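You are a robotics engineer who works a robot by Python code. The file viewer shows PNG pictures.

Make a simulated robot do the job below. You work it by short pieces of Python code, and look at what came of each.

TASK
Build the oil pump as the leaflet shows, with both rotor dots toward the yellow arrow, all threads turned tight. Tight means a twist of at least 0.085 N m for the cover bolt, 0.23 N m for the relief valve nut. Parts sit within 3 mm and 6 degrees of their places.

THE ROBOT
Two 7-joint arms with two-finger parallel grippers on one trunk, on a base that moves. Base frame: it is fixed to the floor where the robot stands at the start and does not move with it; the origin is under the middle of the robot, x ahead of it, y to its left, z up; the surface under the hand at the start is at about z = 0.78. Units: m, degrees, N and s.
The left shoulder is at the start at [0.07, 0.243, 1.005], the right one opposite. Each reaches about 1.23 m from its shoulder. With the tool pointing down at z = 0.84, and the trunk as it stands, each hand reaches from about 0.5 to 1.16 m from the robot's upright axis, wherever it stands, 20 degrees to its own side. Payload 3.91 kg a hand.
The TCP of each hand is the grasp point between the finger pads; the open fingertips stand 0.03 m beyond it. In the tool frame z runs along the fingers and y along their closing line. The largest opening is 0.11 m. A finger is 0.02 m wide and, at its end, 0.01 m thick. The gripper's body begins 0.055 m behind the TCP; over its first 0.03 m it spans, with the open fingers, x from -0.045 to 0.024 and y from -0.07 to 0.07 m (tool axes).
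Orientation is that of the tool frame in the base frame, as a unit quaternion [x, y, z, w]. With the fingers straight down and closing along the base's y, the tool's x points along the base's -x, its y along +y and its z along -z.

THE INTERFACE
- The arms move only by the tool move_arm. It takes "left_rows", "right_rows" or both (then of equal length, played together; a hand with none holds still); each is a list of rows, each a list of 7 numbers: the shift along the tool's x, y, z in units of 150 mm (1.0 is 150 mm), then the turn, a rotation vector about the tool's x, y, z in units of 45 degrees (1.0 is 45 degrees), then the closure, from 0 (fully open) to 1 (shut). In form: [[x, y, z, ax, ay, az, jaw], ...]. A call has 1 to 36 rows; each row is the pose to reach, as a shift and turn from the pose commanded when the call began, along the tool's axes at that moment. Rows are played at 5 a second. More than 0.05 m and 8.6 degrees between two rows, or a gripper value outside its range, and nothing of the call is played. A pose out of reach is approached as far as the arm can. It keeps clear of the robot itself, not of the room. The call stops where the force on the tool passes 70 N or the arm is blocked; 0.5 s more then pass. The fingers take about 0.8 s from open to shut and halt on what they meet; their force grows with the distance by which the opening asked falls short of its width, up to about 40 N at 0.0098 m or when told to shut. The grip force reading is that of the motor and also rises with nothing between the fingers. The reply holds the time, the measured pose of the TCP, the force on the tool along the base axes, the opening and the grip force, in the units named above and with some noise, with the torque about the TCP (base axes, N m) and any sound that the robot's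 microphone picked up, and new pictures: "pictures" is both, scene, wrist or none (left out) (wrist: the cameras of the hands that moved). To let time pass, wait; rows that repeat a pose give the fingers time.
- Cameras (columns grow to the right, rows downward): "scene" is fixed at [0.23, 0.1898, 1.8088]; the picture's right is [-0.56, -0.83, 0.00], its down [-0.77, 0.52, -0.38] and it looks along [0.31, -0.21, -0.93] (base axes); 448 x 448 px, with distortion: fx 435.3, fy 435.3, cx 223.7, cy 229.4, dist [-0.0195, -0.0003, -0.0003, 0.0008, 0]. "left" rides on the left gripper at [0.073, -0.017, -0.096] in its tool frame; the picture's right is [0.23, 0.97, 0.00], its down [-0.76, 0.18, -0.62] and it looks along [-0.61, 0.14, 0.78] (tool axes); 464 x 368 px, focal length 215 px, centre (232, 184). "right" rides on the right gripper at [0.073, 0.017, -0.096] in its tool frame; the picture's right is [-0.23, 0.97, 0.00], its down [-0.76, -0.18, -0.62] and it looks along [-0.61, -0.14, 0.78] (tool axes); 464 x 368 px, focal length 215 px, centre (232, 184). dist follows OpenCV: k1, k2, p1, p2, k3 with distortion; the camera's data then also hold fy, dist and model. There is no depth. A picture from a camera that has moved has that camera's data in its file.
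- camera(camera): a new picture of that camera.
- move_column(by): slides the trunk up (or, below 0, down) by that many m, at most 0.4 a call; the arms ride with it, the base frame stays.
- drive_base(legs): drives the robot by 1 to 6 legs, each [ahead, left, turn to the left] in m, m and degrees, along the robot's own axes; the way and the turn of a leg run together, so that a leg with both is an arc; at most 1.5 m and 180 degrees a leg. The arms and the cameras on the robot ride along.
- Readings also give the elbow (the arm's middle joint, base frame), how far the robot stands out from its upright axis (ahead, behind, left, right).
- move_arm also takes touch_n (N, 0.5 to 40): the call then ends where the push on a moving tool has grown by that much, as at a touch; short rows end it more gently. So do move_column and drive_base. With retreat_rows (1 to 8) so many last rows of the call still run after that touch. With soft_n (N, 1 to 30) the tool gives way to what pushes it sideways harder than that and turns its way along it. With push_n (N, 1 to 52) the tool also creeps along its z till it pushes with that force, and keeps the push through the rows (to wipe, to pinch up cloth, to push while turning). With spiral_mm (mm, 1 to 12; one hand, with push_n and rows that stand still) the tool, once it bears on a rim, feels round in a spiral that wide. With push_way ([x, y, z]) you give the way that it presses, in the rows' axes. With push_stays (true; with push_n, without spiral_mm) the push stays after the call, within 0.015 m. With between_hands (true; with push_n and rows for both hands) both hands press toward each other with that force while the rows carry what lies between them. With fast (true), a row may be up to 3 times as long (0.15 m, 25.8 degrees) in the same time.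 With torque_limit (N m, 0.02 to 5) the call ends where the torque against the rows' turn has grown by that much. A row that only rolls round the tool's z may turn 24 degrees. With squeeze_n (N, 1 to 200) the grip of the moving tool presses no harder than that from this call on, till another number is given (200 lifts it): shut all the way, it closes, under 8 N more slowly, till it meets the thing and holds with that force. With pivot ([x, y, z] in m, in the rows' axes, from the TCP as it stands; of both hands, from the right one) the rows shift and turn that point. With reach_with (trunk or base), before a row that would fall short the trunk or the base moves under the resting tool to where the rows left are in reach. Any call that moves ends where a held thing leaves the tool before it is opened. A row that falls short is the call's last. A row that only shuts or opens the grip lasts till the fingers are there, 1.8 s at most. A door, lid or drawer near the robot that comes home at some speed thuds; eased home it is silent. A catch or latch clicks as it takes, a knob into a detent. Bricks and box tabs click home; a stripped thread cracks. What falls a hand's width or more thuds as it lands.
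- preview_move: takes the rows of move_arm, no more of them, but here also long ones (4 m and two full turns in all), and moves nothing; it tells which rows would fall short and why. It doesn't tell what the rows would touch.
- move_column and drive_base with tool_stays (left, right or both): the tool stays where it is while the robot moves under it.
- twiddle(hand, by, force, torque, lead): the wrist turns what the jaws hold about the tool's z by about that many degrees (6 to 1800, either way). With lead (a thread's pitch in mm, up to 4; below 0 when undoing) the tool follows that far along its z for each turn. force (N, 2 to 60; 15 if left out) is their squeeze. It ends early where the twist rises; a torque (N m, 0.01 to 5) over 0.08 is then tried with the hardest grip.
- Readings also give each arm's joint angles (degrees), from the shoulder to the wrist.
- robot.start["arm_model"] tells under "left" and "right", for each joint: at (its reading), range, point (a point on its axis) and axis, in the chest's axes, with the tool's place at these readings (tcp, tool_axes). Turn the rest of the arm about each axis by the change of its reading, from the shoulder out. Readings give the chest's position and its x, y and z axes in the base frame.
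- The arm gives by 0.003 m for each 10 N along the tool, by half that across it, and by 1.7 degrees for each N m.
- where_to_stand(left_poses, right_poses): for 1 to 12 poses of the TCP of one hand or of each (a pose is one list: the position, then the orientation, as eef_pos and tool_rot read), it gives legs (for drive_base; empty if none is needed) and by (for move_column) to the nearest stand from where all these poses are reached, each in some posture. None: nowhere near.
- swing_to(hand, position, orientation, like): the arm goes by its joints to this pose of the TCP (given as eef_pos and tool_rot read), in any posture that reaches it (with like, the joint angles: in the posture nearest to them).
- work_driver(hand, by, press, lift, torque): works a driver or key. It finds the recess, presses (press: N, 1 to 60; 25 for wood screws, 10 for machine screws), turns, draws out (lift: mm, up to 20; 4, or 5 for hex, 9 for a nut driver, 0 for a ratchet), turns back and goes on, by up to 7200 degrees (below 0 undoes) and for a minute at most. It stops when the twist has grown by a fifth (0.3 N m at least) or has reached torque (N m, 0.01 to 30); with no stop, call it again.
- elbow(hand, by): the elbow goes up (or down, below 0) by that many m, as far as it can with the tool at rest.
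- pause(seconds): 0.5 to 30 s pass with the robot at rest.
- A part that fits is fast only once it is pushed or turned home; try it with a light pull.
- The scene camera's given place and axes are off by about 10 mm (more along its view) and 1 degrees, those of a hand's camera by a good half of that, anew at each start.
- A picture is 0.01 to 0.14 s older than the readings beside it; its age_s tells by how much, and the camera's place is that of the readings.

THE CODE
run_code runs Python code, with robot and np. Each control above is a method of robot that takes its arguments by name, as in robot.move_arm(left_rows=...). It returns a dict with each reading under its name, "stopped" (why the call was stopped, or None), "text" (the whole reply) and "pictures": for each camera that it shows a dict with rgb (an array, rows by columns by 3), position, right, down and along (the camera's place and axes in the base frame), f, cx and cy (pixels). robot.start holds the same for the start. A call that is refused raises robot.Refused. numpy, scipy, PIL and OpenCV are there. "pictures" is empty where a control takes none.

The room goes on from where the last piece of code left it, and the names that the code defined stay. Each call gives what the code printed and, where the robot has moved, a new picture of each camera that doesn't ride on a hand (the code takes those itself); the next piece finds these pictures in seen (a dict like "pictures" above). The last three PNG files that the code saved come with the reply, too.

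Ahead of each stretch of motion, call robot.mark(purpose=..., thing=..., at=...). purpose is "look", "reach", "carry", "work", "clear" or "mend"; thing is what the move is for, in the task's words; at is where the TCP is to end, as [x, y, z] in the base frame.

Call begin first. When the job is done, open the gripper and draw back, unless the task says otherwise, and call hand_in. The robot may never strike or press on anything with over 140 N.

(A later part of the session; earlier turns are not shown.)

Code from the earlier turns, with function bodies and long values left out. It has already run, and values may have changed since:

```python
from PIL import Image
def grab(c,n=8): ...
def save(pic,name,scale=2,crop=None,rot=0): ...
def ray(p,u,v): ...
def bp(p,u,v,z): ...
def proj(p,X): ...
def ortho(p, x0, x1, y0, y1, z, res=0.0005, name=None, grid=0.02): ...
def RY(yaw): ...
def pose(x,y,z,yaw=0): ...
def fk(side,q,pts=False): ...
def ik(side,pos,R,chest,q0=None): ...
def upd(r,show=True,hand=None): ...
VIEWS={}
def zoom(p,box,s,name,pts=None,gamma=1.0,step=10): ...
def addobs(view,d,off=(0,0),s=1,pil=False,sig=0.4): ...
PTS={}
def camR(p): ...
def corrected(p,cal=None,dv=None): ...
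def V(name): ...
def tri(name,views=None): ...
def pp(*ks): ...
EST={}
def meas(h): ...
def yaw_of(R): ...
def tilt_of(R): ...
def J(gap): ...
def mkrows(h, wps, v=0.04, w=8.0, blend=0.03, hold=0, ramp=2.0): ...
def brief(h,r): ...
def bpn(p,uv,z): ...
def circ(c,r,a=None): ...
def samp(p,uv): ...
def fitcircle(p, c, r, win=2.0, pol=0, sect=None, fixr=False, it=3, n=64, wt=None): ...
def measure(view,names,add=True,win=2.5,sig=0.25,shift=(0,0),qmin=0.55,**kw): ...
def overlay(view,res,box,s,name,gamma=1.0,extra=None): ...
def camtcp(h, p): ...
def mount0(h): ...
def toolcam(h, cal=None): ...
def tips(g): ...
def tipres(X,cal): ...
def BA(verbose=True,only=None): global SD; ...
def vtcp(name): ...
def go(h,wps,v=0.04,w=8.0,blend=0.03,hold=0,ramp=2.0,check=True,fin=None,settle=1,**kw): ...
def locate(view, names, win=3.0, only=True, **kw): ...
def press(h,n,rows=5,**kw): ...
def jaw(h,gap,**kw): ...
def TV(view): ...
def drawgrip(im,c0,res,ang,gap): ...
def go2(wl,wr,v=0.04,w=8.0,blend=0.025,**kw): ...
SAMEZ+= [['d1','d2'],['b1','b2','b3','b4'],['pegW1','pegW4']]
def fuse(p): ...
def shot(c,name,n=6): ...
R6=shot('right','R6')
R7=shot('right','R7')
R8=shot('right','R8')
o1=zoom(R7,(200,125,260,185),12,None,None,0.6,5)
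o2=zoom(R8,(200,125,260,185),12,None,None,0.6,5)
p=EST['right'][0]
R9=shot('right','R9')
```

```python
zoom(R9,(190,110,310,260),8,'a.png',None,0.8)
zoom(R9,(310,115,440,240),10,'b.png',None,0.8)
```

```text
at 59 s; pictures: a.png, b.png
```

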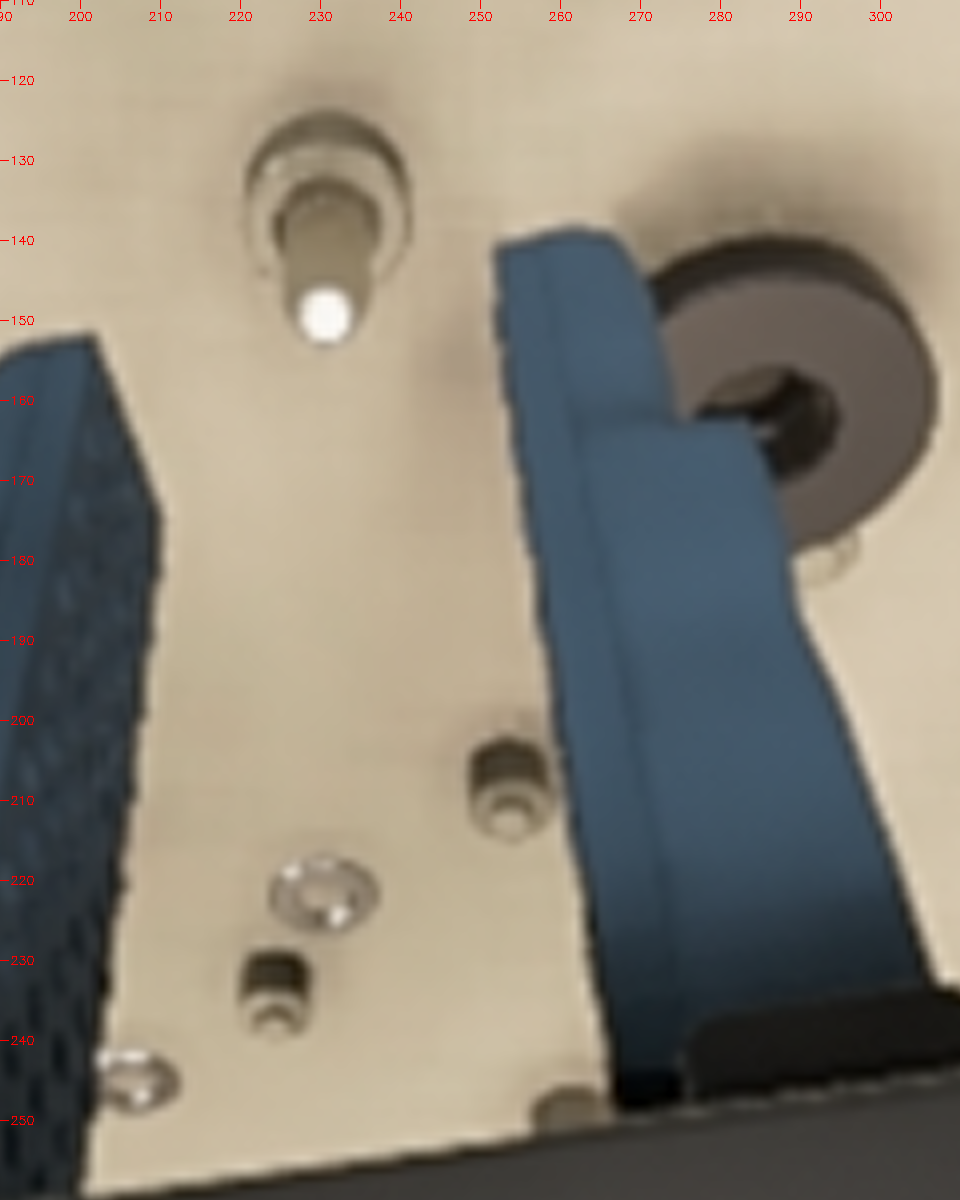

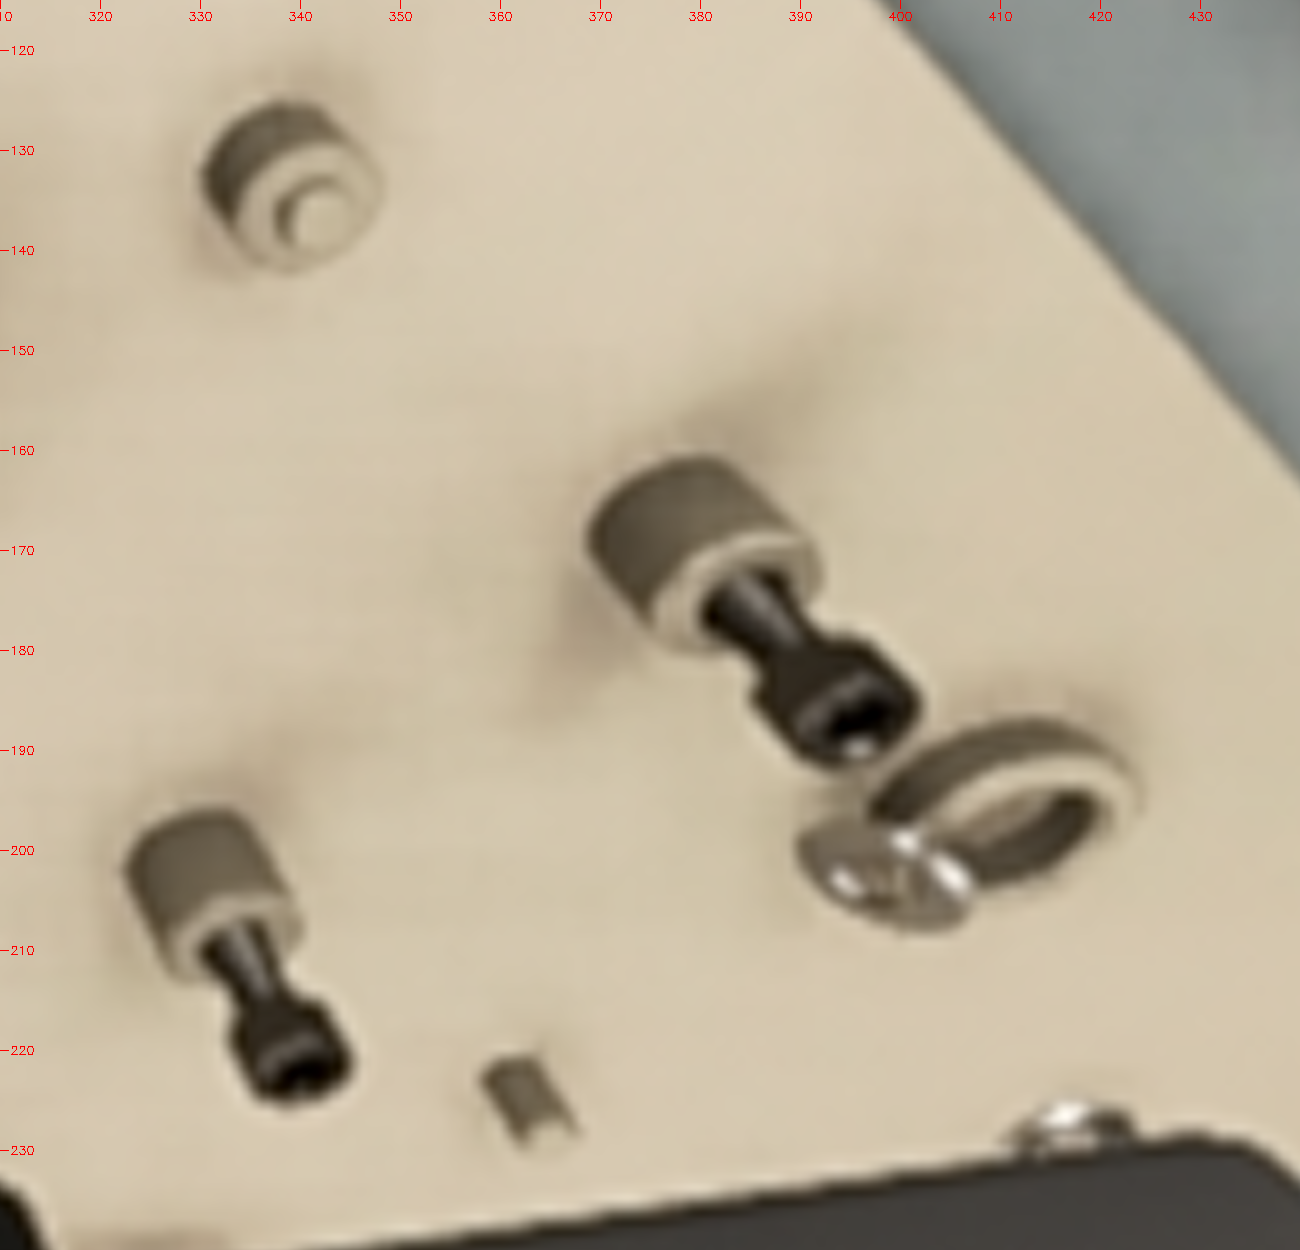

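```python
addobs('R9',dict(d2=(326,317),w2=(324,894),pegW4=(275,1024),pegW3=(511,819)),(190,110),8,sig=0.3)
addobs('R9',dict(pegW1=(318,219),b1=(855,719),b2=(298,1071)),(310,115),10,sig=0.3)
addobs('R9',dict(tR_NR=(356,754)),(0,0),3.2,sig=0.5)
addobs('R3',dict(pegW3=(421,660)),(0,0),3.2,sig=0.45); addobs('R4',dict(pegW3=(390,729)),(0,0),3.2,sig=0.45)
SAMEZ[-1].append('pegW3')
BA(only=['R9']); p,R=vtcp('R9'); print(p,yaw_of(R),tilt_of(R)); pp('d2','hDL','tR_NL')
EST['right']=(p,R); d=PTS['d2']
r=go('right',[((d[0],d[1],0.840),-40,0.022),((d[0],d[1],0.8293),-40,0.016)],v=0.012,fin=0.0,squeeze_n=40)
R10=shot('right','R10')
robot.mark(purpose='carry',thing='dowel pin',at=[0.4877,0.0833,0.853])
r=go('right',[((d[0],d[1],0.87),-40,None),((0.44,-0.10,0.925),-60,None),((0.4877,0.0833,0.925),-90,None),((0.4877,0.0833,0.870),-90,None)],v=0.04,blend=0.02)
R11=shot('right','R11')
zoom(V('R10'),(0,0,464,260),3.2,'a.png',proj(V('R10'),np.array(list(PTS.values()))),0.9)
zoom(V('R11'),(0,0,464,260),3.2,'b.png',proj(V('R11'),np.array(list(PTS.values()))),0.9)
```

```text
cost obs 85.5 (n 596) extra 18.7 prior 27.8
scene [ 3.08 -8.18  0.75 -0.14  0.71 -0.22] +- [2.75 3.19 1.13 0.17 0.14 0.06]
left [-6.52 -1.05 -5.68 -0.63 -0.48 -0.08] +- [0.22 0.4  0.61 0.09 0.07 0.05]
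right [ 1.66 -4.57  7.67 -0.24 -0.17  0.43] +- [0.2  0.38 0.59 0.08 0.07 0.05]
R9 8 rms 0.30 worst w2 [0.09 0.64] [ 0.31  0.44 -0.78 -0.    0.02  0.02]
[ 0.422  -0.2008  0.8517] -39.98954288679663 [-0.005   0.0473]
d2 [ 422.1 -199.9  811. ] [0.5 0.5 1.1]
hDL [487.8  83.3 818.6] [0.3 0.2 0.7]
tR_NL [ 387.9 -115.2  784. ] [0.3 0.3 0.7]
t=60.6 right pos [ 422.6 -200.5  829.2] est [ 422.1 -199.9  829.3] yaw -39.99 tilt [-0.19 -0.18] F [-0.3, 0.1, -0.5] T [0.01, 0.0, -0.01] gap 0.0061 gf 40.4 q [94.1, 55.2, -92.3, 127.8, -87.8, 89.4, -67.5] stopped: None
   >> right joints allow a turn about the tool's z of: [240.0, -100.0]
t=63.5 right pos [489.3  83.3 868.5] est [487.7  83.3 870. ] yaw -89.92 tilt [ 0.   -0.16] F [-0.1, 0.4, 0.6] T [0.02, -0.03, 0.01] gap 0.0061 gf 39.7 q [98.9, 22.2, -93.0, 107.8, -82.6, 87.8, -4.9] stopped: None
   >> right joints allow a turn about the tool's z of: [180.0, -160.0]
at 63 s; pictures: scene, a.png, b.png
```

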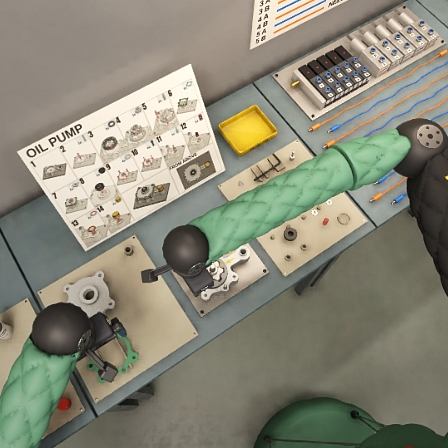

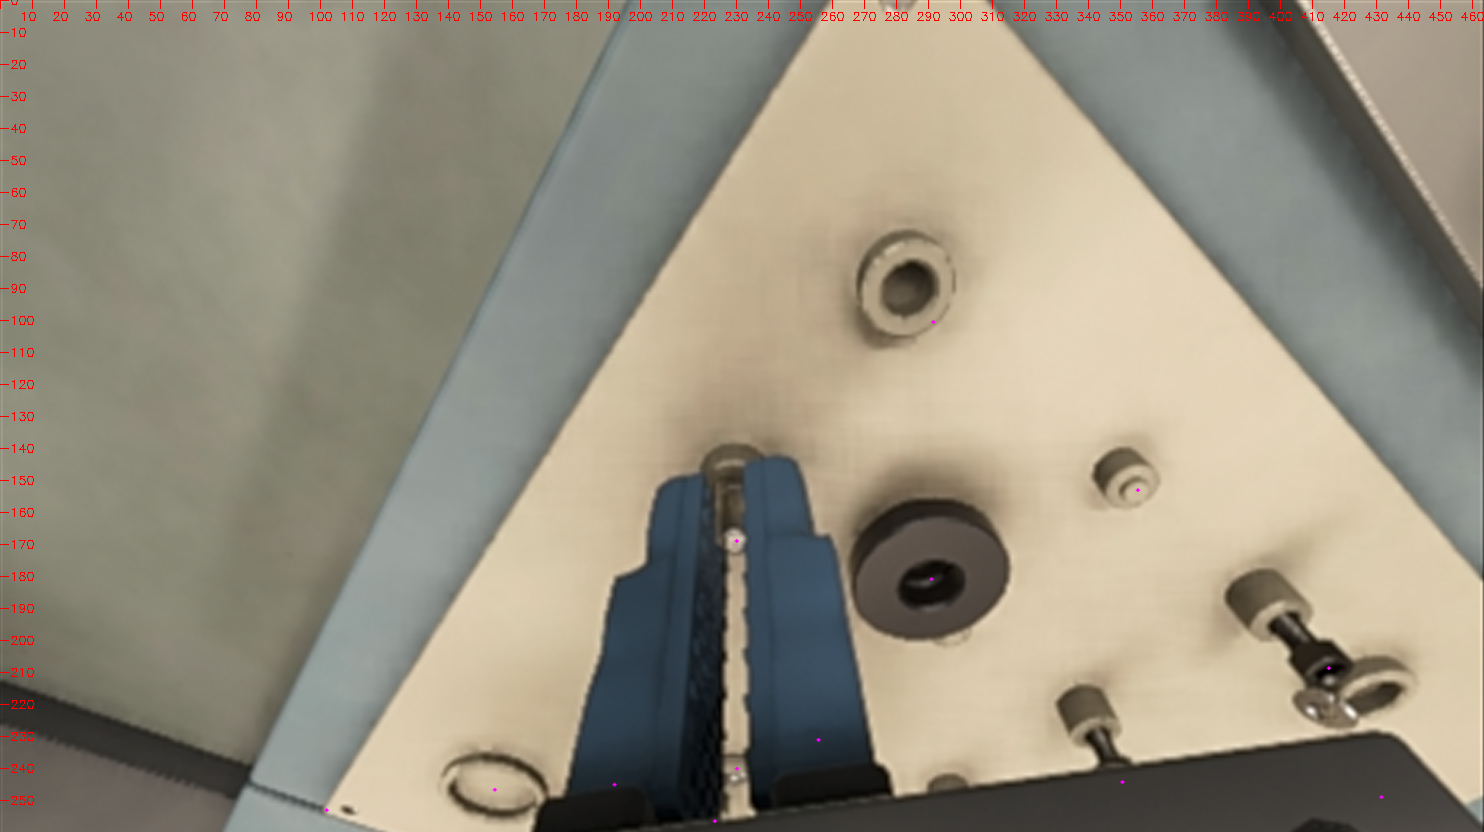

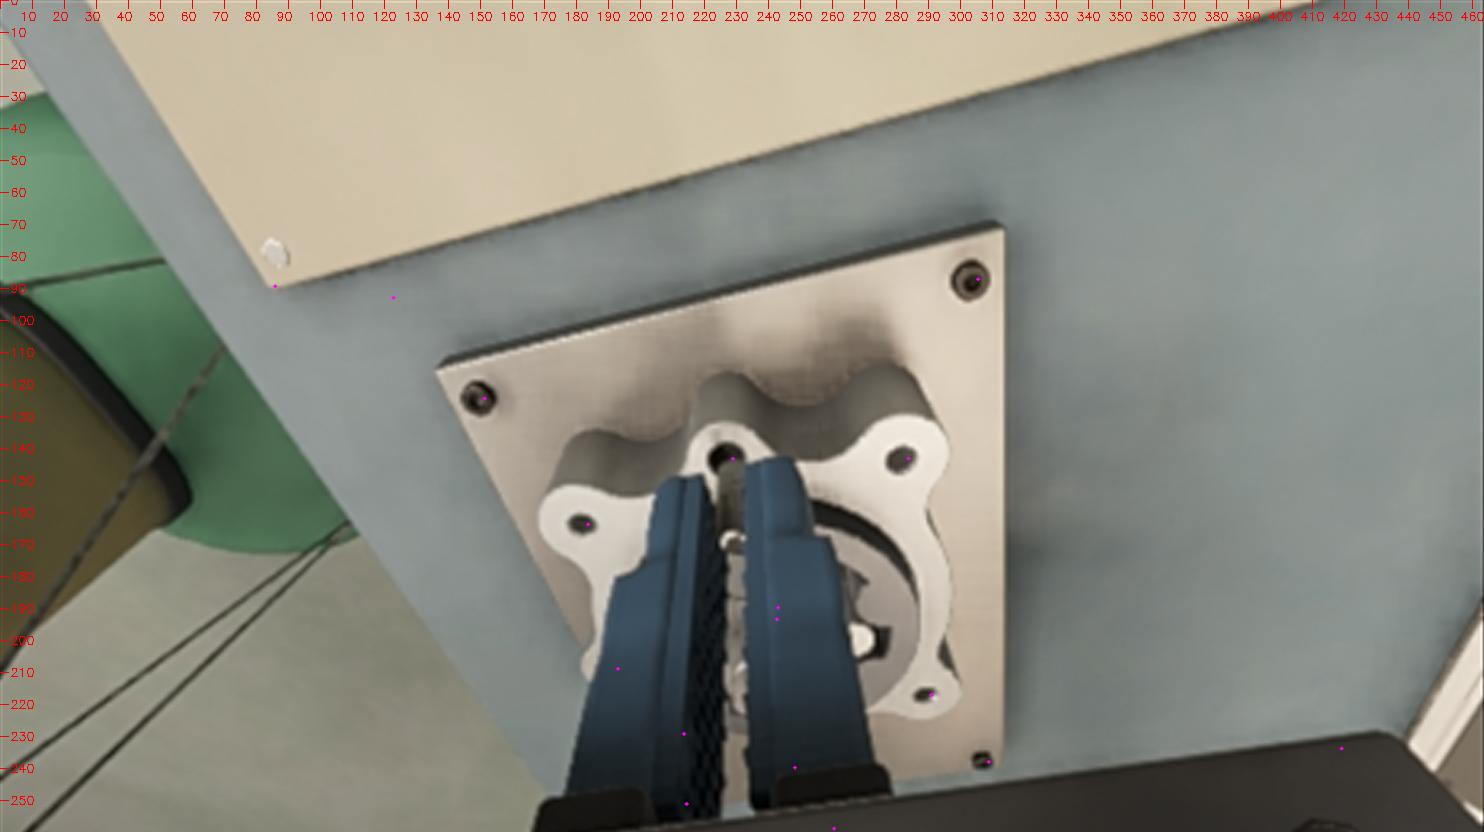

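```python
addobs('R11',dict(tL_NR=(271,288),fsNL=(478,398),fsFL=(970,279),hNL=(582,523),hFL=(901,459),hFR=(926,695),fsFR=(982,761)),(0,0),3.2,sig=0.45)
addobs('R10',dict(pegW1=(1133,491),b1=(1325,671),tR_NR=(321,810),seal=(931,584)),(0,0),3.2,sig=0.45)
BA(False)
res=measure('R11',['hNL','hFL','fsNL','fsFL'],win=1.5); BA(only=['R10','R11'])
for v in('R10','R11'): p,R=vtcp(v); print(v,p,yaw_of(R),tilt_of(R))
p,R=vtcp('R10'); dt=R.inv().apply(PTS['d2']-p); print('dowel top in tool',dt); pp('hDL','tR_NL','d2')
ex=np.vstack([circ([dt[0],0,dt[2]],0.0023),circ([dt[0],0,dt[2]+0.0255],0.004)])
o1=zoom(R11,(210,125,250,185),18,None,proj(toolcam('right'),ex),0.6,5); o2=zoom(R11,(210,125,250,185),18,None,proj(V('R11'),circ(PTS['hDL'],0.0042)),0.6,5)
Image.fromarray(np.hstack([o1,o2])).save('a.png')
```

```text
hNL       c [449.51  74.49 818.87] r 3.06 dpx [-0.09 -0.01] q 0.80 mad 0.19 
hFL       c [525.64  73.89 818.94] r 3.47 dpx [-0.11  0.4 ] q 0.81 mad 0.10 
fsNL      c [426.71 100.38 791.44] r 4.63 dpx [-0.28 -0.09] q 0.69 mad 0.20 
fsFL      c [548.69 100.02 791.45] r 4.51 dpx [-0.12  0.23] q 0.66 mad 0.20 
cost obs 89.9 (n 618) extra 19.1 prior 30.6
scene [ 3.04 -8.38  0.53 -0.16  0.72 -0.22] +- [2.7  3.16 1.11 0.17 0.14 0.06]
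left [-6.54 -0.97 -5.98 -0.61 -0.48 -0.07] +- [0.22 0.39 0.57 0.08 0.07 0.05]
right [ 1.67 -4.5   7.36 -0.23 -0.17  0.41] +- [0.19 0.37 0.56 0.08 0.07 0.05]
R11 7 rms 0.26 worst fsFR [0.39 0.11] [ 1.15 -0.12  0.3  -0.01 -0.02  0.04]
R10 4 rms 0.38 worst seal [-0.44 -0.22] [ 0.33  0.37 -0.4   0.01 -0.    0.05]
R10 [ 0.4227 -0.2001  0.8284] -39.94348941330736 [-0.1763 -0.0872]
R11 [0.4898 0.0832 0.8699] -89.89139966621592 [ 0.0318 -0.1716]
dowel top in tool [ 0.0008 -0.0004  0.0172]
hDL [487.5  83.3 818.9] [0.3 0.2 0.6]
tR_NL [ 387.7 -115.3  784.3] [0.3 0.3 0.7]
d2 [ 421.8 -199.9  811.3] [0.5 0.5 1.1]
at 63 s; pictures: a.png
```

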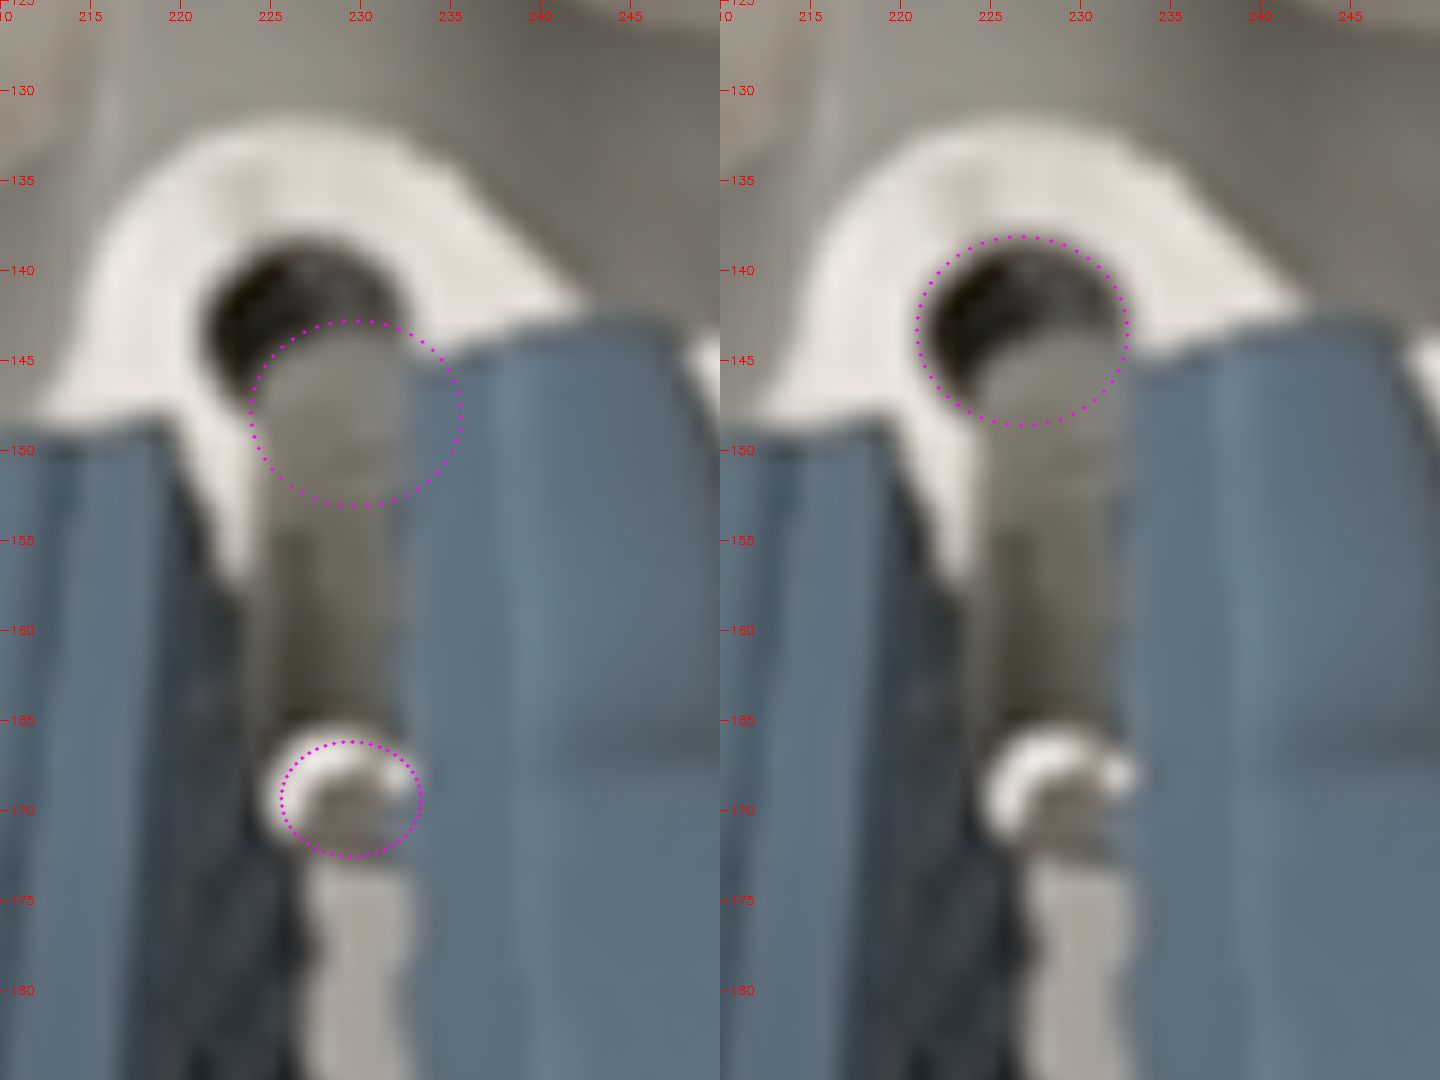

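```python
EST['right']=vtcp('R11')
r=go('right',[((0.4875,0.0828,0.867),-90,None),((0.4875,0.0828,0.848),-90,None)],v=0.003,ramp=1,blend=0.001,touch_n=10)
R12=shot('right','R12')
z=(meas('right')[0][2]+camtcp('right',R12)[0][2])/2; print('z',z)
if z<0.857:
    robot.mark(purpose='work',thing='dowel pin',at=[0.4875,0.0828,0.852])
    r=press('right',26,6); R13=shot('right','R13')
    r=press('right',4,6,push_way=[0,0,-1]); R14=shot('right','R14')
    for v in('R12','R13','R14'): res=locate(v,['hNL','hFL','fsNL','fsFL'],win=3.5)
    Image.fromarray(np.hstack([zoom(VIEWS[v],(205,125,255,185),10,None,None,0.6,5) for v in('R12','R13','R14')])).save('a.png')
else: zoom(R12,(205,125,255,185),14,'a.png',None,0.6,5)
```

```text
t=65.4 right pos [485.9  83.2 861.6] est [485.9  83.2 861.6] yaw -89.84 tilt [0.32 0.  ] F [1.6, 0.4, 0.6] T [0.04, -0.1, -0.01] gap 0.0066 gf 39.9 q [98.8, 22.3, -93.8, 108.5, -83.4, 86.8, -4.4] stopped: stopped in row 7 (right hand): the force on the tool changed by as much as was asked; the commanded pose now lies on the row's line, as far along as the tool got
   >> right joints allow a turn about the tool's z of: [180.0, -160.0]
   >> stopped in row 7 (right hand): the force on the tool changed by as much as was asked; the commanded pose now lies on the row's line, as far along as the tool got
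z 0.861473902278638
at 65 s; pictures: scene, a.png
```

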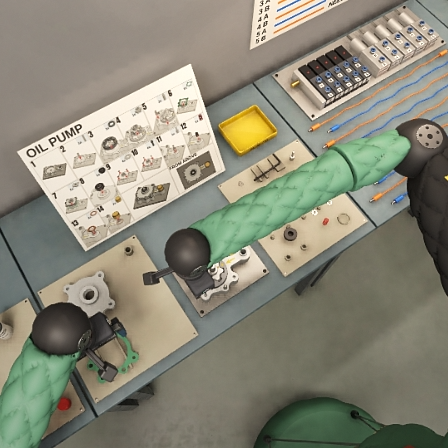

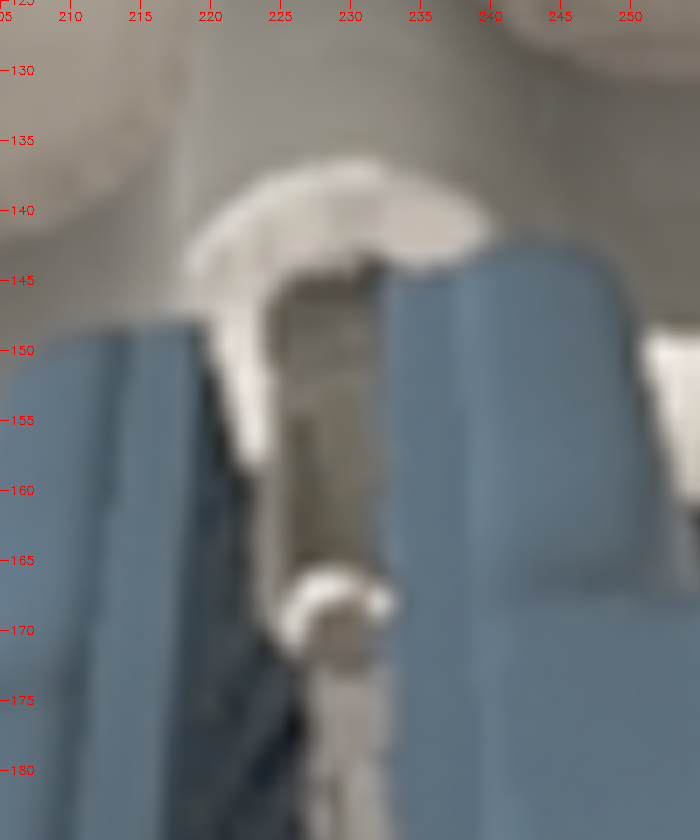

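```python
res=locate('R12',['hNL','hFL','fsNL','fsFL'],win=3.5); pp('hDL')
ex=np.vstack([circ([0.0006,0,0.0172],0.0023),circ([0.0006,0,0.0432],0.004)])
o1=zoom(R12,(210,125,250,185),18,None,proj(toolcam('right'),ex),0.6,5); o2=zoom(R12,(210,125,250,185),18,None,proj(V('R12'),circ(PTS['hDL'],0.0042)),0.6,5)
Image.fromarray(np.hstack([o1,o2])).save('a.png')
```

```text
hNL       c [449.53  74.59 818.92] r 3.03 dpx [ 0.02 -0.1 ] q 0.80 mad 0.16 
hFL       c [525.63  74.19 819.02] r 3.40 dpx [ 0.02 -0.03] q 0.86 mad 0.10 
fsNL      c [426.71 100.34 791.52] r 4.64 dpx [-0.1  -0.02] q 0.66 mad 0.25 
fsFL      c [548.57 100.09 791.56] r 4.41 dpx [-0.05  0.1 ] q 0.55 mad 0.29 REJ
cost obs 90.0 (n 624) extra 19.3 prior 31.5
scene [ 3.08 -8.33  0.49 -0.16  0.71 -0.23] +- [2.69 3.16 1.11 0.17 0.14 0.06]
left [-6.55 -0.94 -6.05 -0.6  -0.47 -0.07] +- [0.22 0.39 0.56 0.08 0.07 0.05]
right [ 1.66 -4.49  7.3  -0.23 -0.16  0.41] +- [0.18 0.37 0.55 0.07 0.06 0.05]
R12 3 rms 0.07 worst hNL [-0.02  0.08] [ 0.87 -0.48  0.15 -0.01 -0.02  0.02]
vision tcp [487.08  83.11 861.51] yaw -89.85 tilt [0.44 0.01]  minus est [ 1.18 -0.09 -0.09]
hDL [487.4  83.4 818.9] [0.3 0.2 0.6]
at 65 s; pictures: a.png
```

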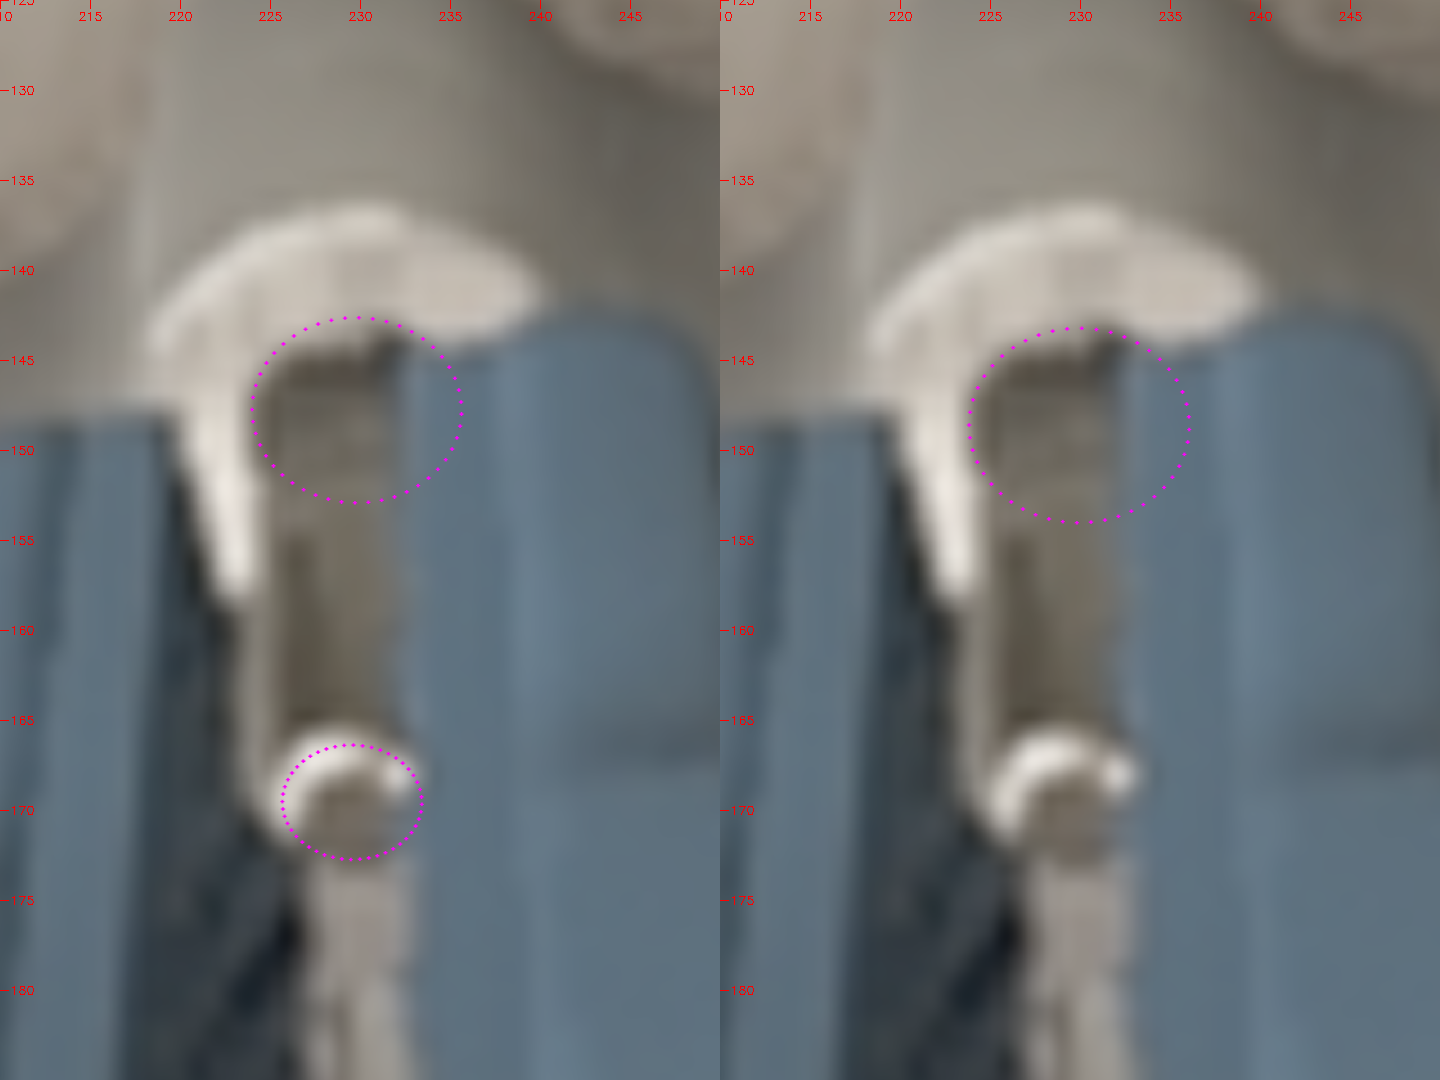

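```python
robot.mark(purpose='work',thing='dowel pin',at=[0.4875,0.0828,0.852])
r=press('right',26,6,spiral_mm=1.5)
R13=shot('right','R13')
res=locate('R13',['hNL','hFL','fsNL','fsFL'],win=3.5)
Image.fromarray(np.hstack([zoom(VIEWS[v],(205,125,255,185),12,None,None,0.6,5) for v in('R12','R13')])).save('a.png')
```

```text
t=68.7 right pos [487.1  84.6 851.4] est [487.1  84.6 851.4] yaw -89.84 tilt [-0.4  -0.24] F [-2.8, 0.0, 1.6] T [-0.02, 0.0, 0.0] gap 0.0065 gf 39.6 q [97.9, 22.1, -94.1, 108.0, -83.6, 86.7, -4.7] stopped: stopped in row 6 (right hand): it sank and bears again, or is held from two sides; the commanded pose is now the measured one
   >> right joints allow a turn about the tool's z of: [180.0, -160.0]
   >> the right tool went since the first touch: [0.0012, 0.0001, -0.0116]
   >> heard: snap
   >> stopped in row 6 (right hand): it sank and bears again, or is held from two sides; the commanded pose is now the measured one
hNL       c [449.27  74.5  818.91] r 3.12 dpx [-0.24  0.1 ] q 0.78 mad 0.21 
hFL       c [525.9   74.05 818.98] r 3.51 dpx [0.55 0.16] q 0.70 mad 0.10 
fsNL      c [426.85 100.4  791.45] r 4.62 dpx [ 0.06 -0.06] q 0.62 mad 0.30 
fsFL      c [548.88 100.15 791.49] r 4.38 dpx [0.24 0.06] q 0.61 mad 0.30 
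cost obs 91.0 (n 632) extra 19.4 prior 32.8
scene [ 3.04 -8.27  0.45 -0.15  0.71 -0.23] +- [2.68 3.16 1.11 0.17 0.14 0.06]
left [-6.55 -0.96 -6.02 -0.6  -0.47 -0.08] +- [0.22 0.39 0.55 0.08 0.07 0.05]
right [ 1.67 -4.49  7.36 -0.22 -0.16  0.4 ] +- [0.18 0.37 0.53 0.07 0.06 0.05]
R13 4 rms 0.17 worst hNL [0.3  0.01] [ 0.41 -0.93 -0.3  -0.01  0.    0.03]
vision tcp [487.94  83.48 850.1 ] yaw -89.87 tilt [-0.36 -0.2 ]  minus est [ 0.84 -1.12 -1.3 ]
at 69 s; pictures: scene, a.png
```

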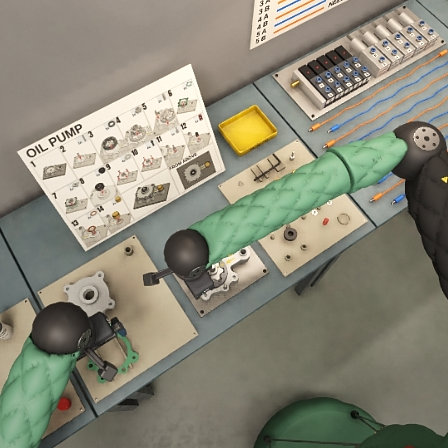

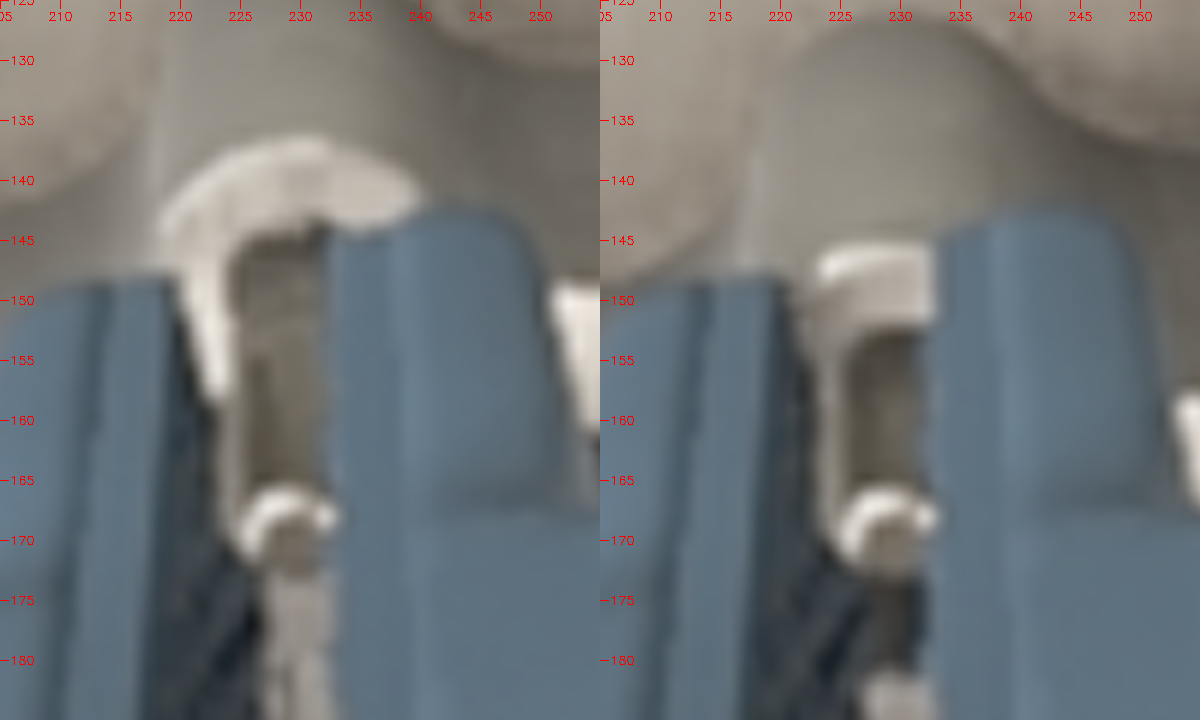

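```python
EST['right']=vtcp('R13'); p=EST['right'][0].copy()
r=go('right',[(p+[0,0,0.0018],None,None)],v=0.001,ramp=0,hold=3)
R14=shot('right','R14')
res=locate('R14',['hNL','hFL','fsNL','fsFL'],win=3.5)
Image.fromarray(np.hstack([zoom(VIEWS[v],(205,125,255,185),12,None,None,0.6,5) for v in('R13','R14')])).save('a.png')
```

```text
t=69.8 right pos [487.1  84.6 851.4] est [487.9  83.5 851.9] yaw -89.84 tilt [-0.4  -0.24] F [-1.8, 0.1, -5.6] T [-0.02, 0.02, -0.02] gap 0.0066 gf 40.3 q [97.8, 22.1, -94.1, 108.0, -83.6, 86.7, -4.7] stopped: None
   >> right joints allow a turn about the tool's z of: [180.0, -160.0]
hNL       c [449.29  74.57 818.89] r 3.12 dpx [-0.19  0.07] q 0.81 mad 0.21 
hFL       c [525.91  74.09 818.96] r 3.52 dpx [0.48 0.16] q 0.72 mad 0.10 
fsNL      c [426.84 100.39 791.41] r 4.63 dpx [0.09 0.  ] q 0.56 mad 0.29 
fsFL      c [548.89 100.17 791.45] r 4.40 dpx [0.26 0.07] q 0.56 mad 0.29 
cost obs 91.7 (n 640) extra 19.5 prior 33.8
scene [ 3.03 -8.19  0.4  -0.15  0.71 -0.23] +- [2.68 3.15 1.1  0.17 0.14 0.06]
left [-6.54 -0.97 -6.02 -0.61 -0.47 -0.08] +- [0.21 0.39 0.54 0.08 0.07 0.05]
right [ 1.68 -4.49  7.39 -0.22 -0.16  0.4 ] +- [0.18 0.37 0.53 0.07 0.06 0.05]
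R14 4 rms 0.15 worst hNL [0.27 0.05] [ 0.41 -0.81 -0.21 -0.01  0.    0.03]
vision tcp [487.93  83.6  850.18] yaw -89.87 tilt [-0.35 -0.2 ]  minus est [-0.01  0.11 -1.72]
at 70 s; pictures: scene, a.png
```

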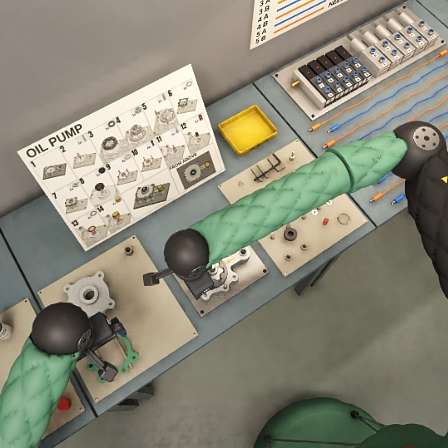

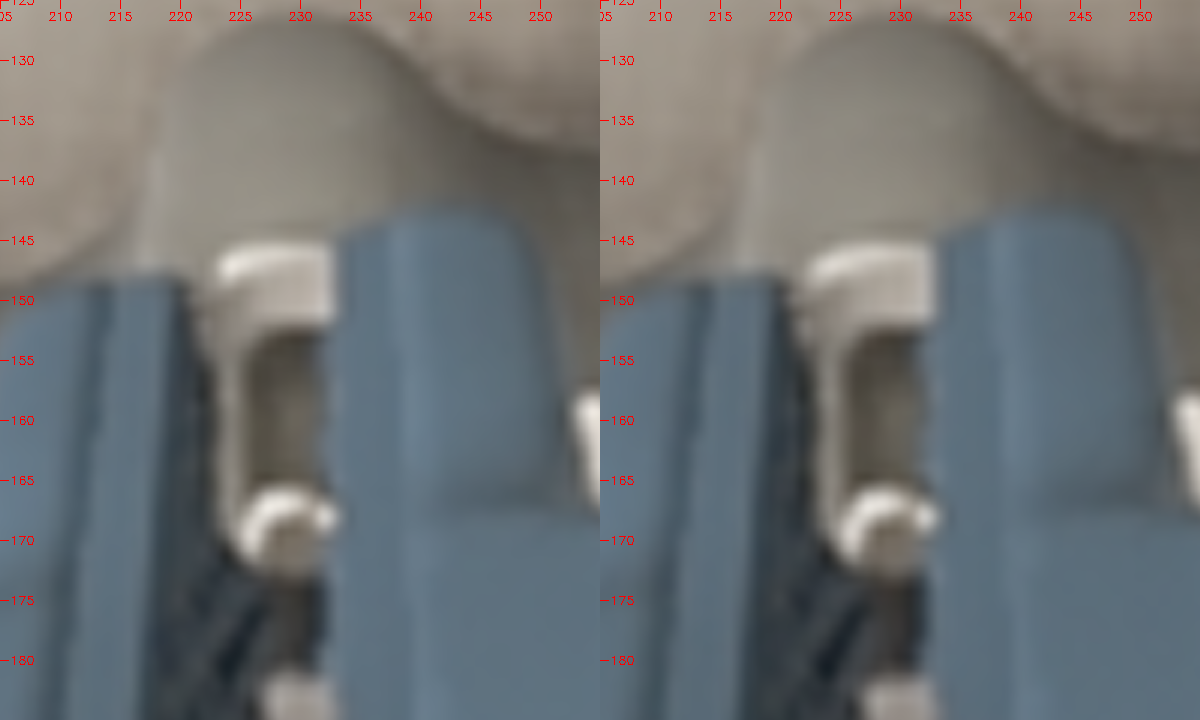

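```python
robot.mark(purpose='clear',thing='dowel pin',at=[0.488,0.0835,0.885])
p=EST['right'][0].copy()
r=go('right',[(p-[0,0,0.001],None,0.018)],v=0.004,ramp=0,hold=1)
robot.mark(purpose='mend',thing='dowel pin',at=[0.4397,0.0264,0.862])
r=go('right',[((p[0],p[1],0.882),None,0.022),((0.4397,0.060,0.882),-90,0.02),((0.4397,0.0264,0.876),-90,0.02)],v=0.025,blend=0.02)
R15=shot('right','R15')
zoom(V('R15'),(120,0,420,260),5,'a.png',proj(V('R15'),np.array(list(PTS.values()))),0.9)
```

```text
t=71.5 right pos [487.5  84.1 850. ] est [487.9  83.5 850.9] yaw -90.00 tilt [-0.24  0.24] F [0.6, -0.1, -0.1] T [0.05, 0.0, 0.0] gap 0.0175 gf 0.0 q [97.7, 22.3, -94.0, 108.1, -83.8, 86.4, -4.7] stopped: None
   >> right joints allow a turn about the tool's z of: [180.0, -160.0]
t=73.3 right pos [438.7  27.8 875.5] est [439.7  26.4 876. ] yaw -89.84 tilt [0.4  0.24] F [0.6, -0.2, 0.3] T [-0.03, 0.01, -0.05] gap 0.0198 gf 0.0 q [99.7, 29.2, -92.9, 117.7, -82.6, 87.3, -1.9] stopped: None
   >> right joints allow a turn about the tool's z of: [210.0, -170.0]
at 73 s; pictures: scene, a.png
```

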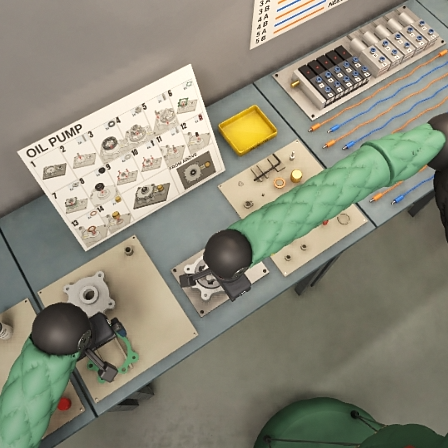

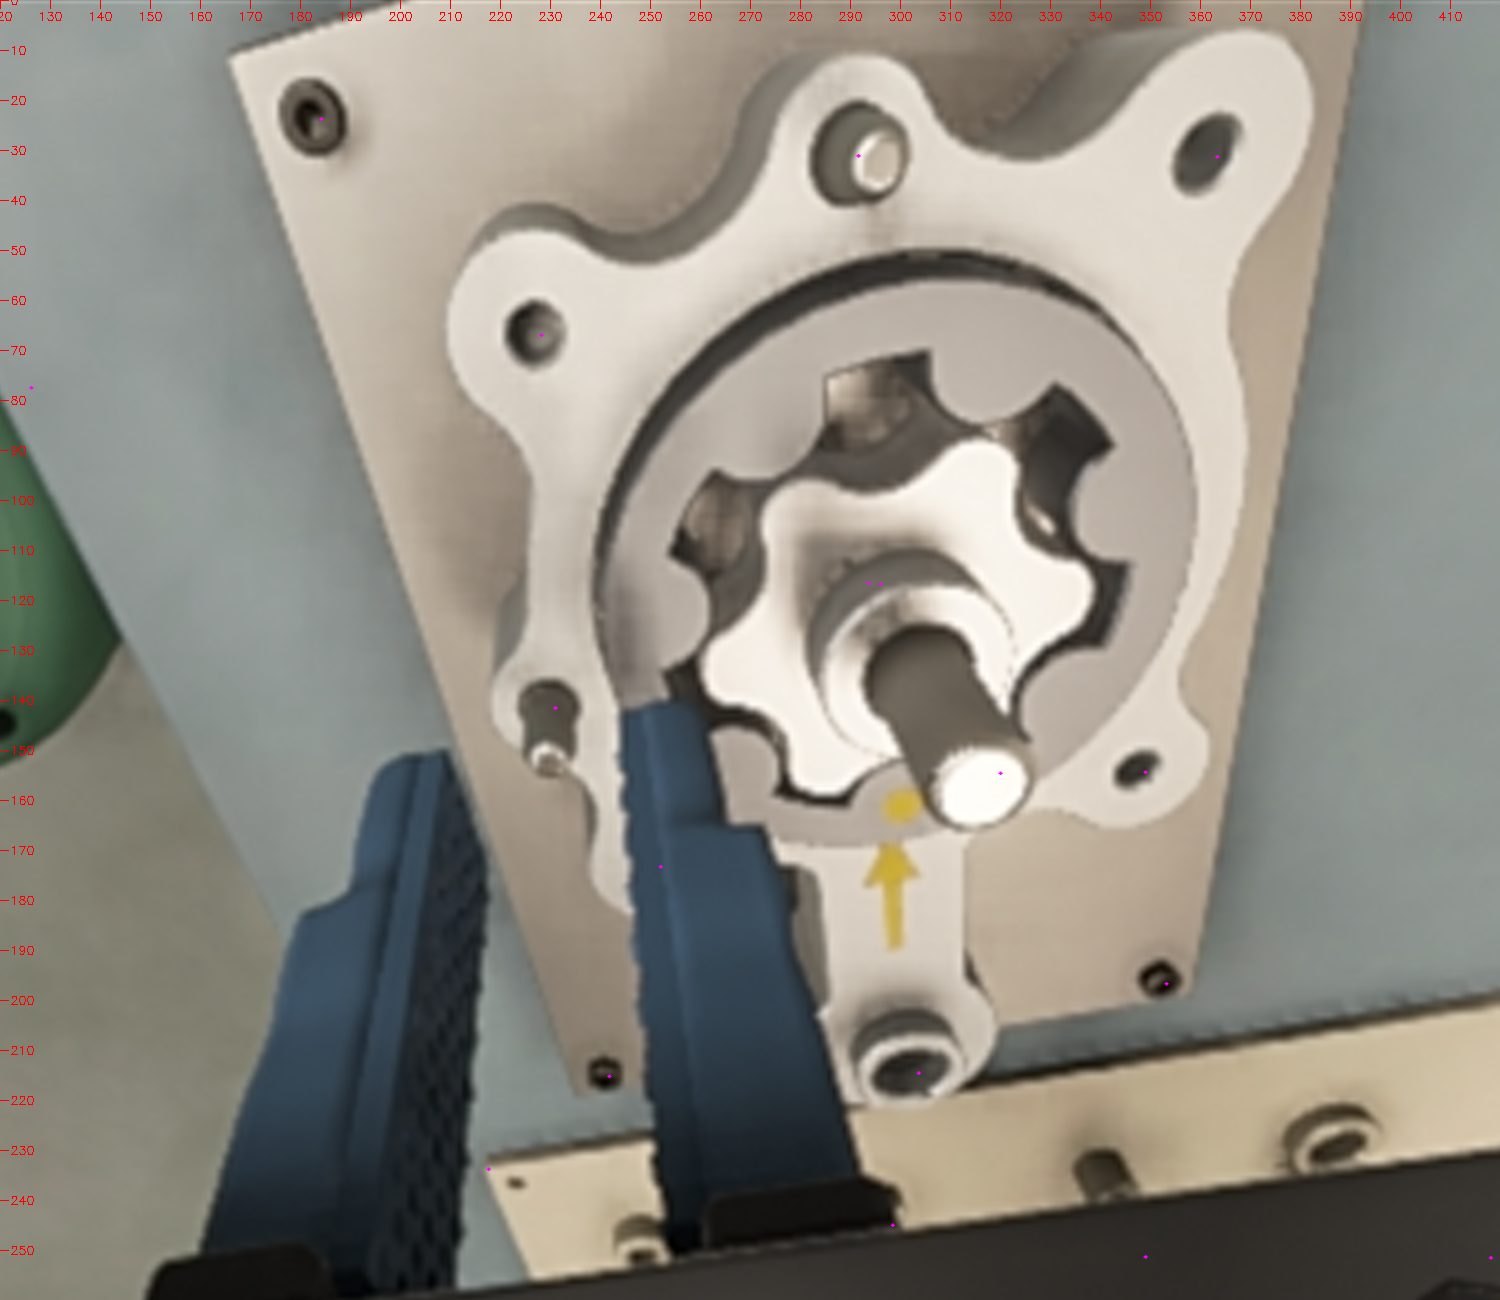

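```python
addobs('R15',dict(fsNL=(313,117),hNL=(535,333),hFL=(1208,153),hFR=(1137,768),fsFR=(1159,979),fsNR=(604,1073),hValve=(911,1072)),(120,0),5,sig=0.4)
BA(False); res=measure('R15',['hNL','hFL','hFR','fsNL'],win=1.5); BA(only=['R15'])
p,R=vtcp('R15'); print(p,yaw_of(R),tilt_of(R))
def onaxis(view,u,v,xy):
    o,d=ray(V(view),u,v); t=((np.array(xy[:2])-o[:2])@d[:2])/(d[:2]@d[:2]); X=o+t*d; return np.round(X*1e3,2)
print('near pin',onaxis('R15',120+547/5,761/5,PTS['hDN']),PTS['hDN'])
print('left pin',onaxis('R15',120+878/5,162/5,PTS['hDL']),PTS['hDL'])
print('shaft',onaxis('R15',120+980/5,788/5,PTS['hShaft']),PTS['hShaft'],PTS['sTop'])
ims=[]
for k,box in(('hDN',(215,128,245,162)),('hDL',(276,14,306,48))):
    c=PTS[k]; ex=np.vstack([circ(c,0.004),circ([c[0],c[1],0.832],0.0023),circ([c[0],c[1],0.827],0.004)])
    ims.append(zoom(R15,box,22,None,proj(V('R15'),ex),0.9,5))
Image.fromarray(np.hstack(ims)).save('a.png')
```

```text
hNL       c [449.56  74.37 818.9 ] r 3.58 dpx [0.38 0.36] q 0.78 mad 0.18 
hFL       c [525.78  74.12 818.99] r 3.76 dpx [0.18 0.33] q 0.75 mad 0.07 
hFR       c [525.46  -5.7  818.96] r 3.36 dpx [-0.17  0.13] q 0.75 mad 0.11 
fsNL      c [426.45 100.35 791.42] r 4.17 dpx [-0.32  0.27] q 0.98 mad 0.10 
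cost obs 95.1 (n 654) extra 19.9 prior 34.2
scene [ 3.53 -8.15  0.33 -0.15  0.69 -0.23] +- [2.66 3.14 1.1  0.17 0.14 0.06]
left [-6.6  -0.95 -6.09 -0.6  -0.45 -0.07] +- [0.21 0.39 0.53 0.08 0.07 0.05]
right [ 1.61 -4.55  7.28 -0.25 -0.13  0.4 ] +- [0.17 0.36 0.52 0.07 0.06 0.05]
R15 7 rms 0.28 worst fsFR [0.18 0.4 ] [ 0.64 -0.15  0.31 -0.05 -0.05  0.02]
[0.4395 0.0273 0.875 ] -89.88597592853053 [0.4719 0.2445]
near pin [439.21  26.61 835.01] [0.4395 0.0265 0.819 ]
left pin [487.38  83.56 831.69] [0.4873 0.0835 0.8189]
shaft [486.78  30.89 867.14] [0.4873 0.0311 0.8107] [0.4886 0.031  0.8647]
at 73 s; pictures: a.png
```

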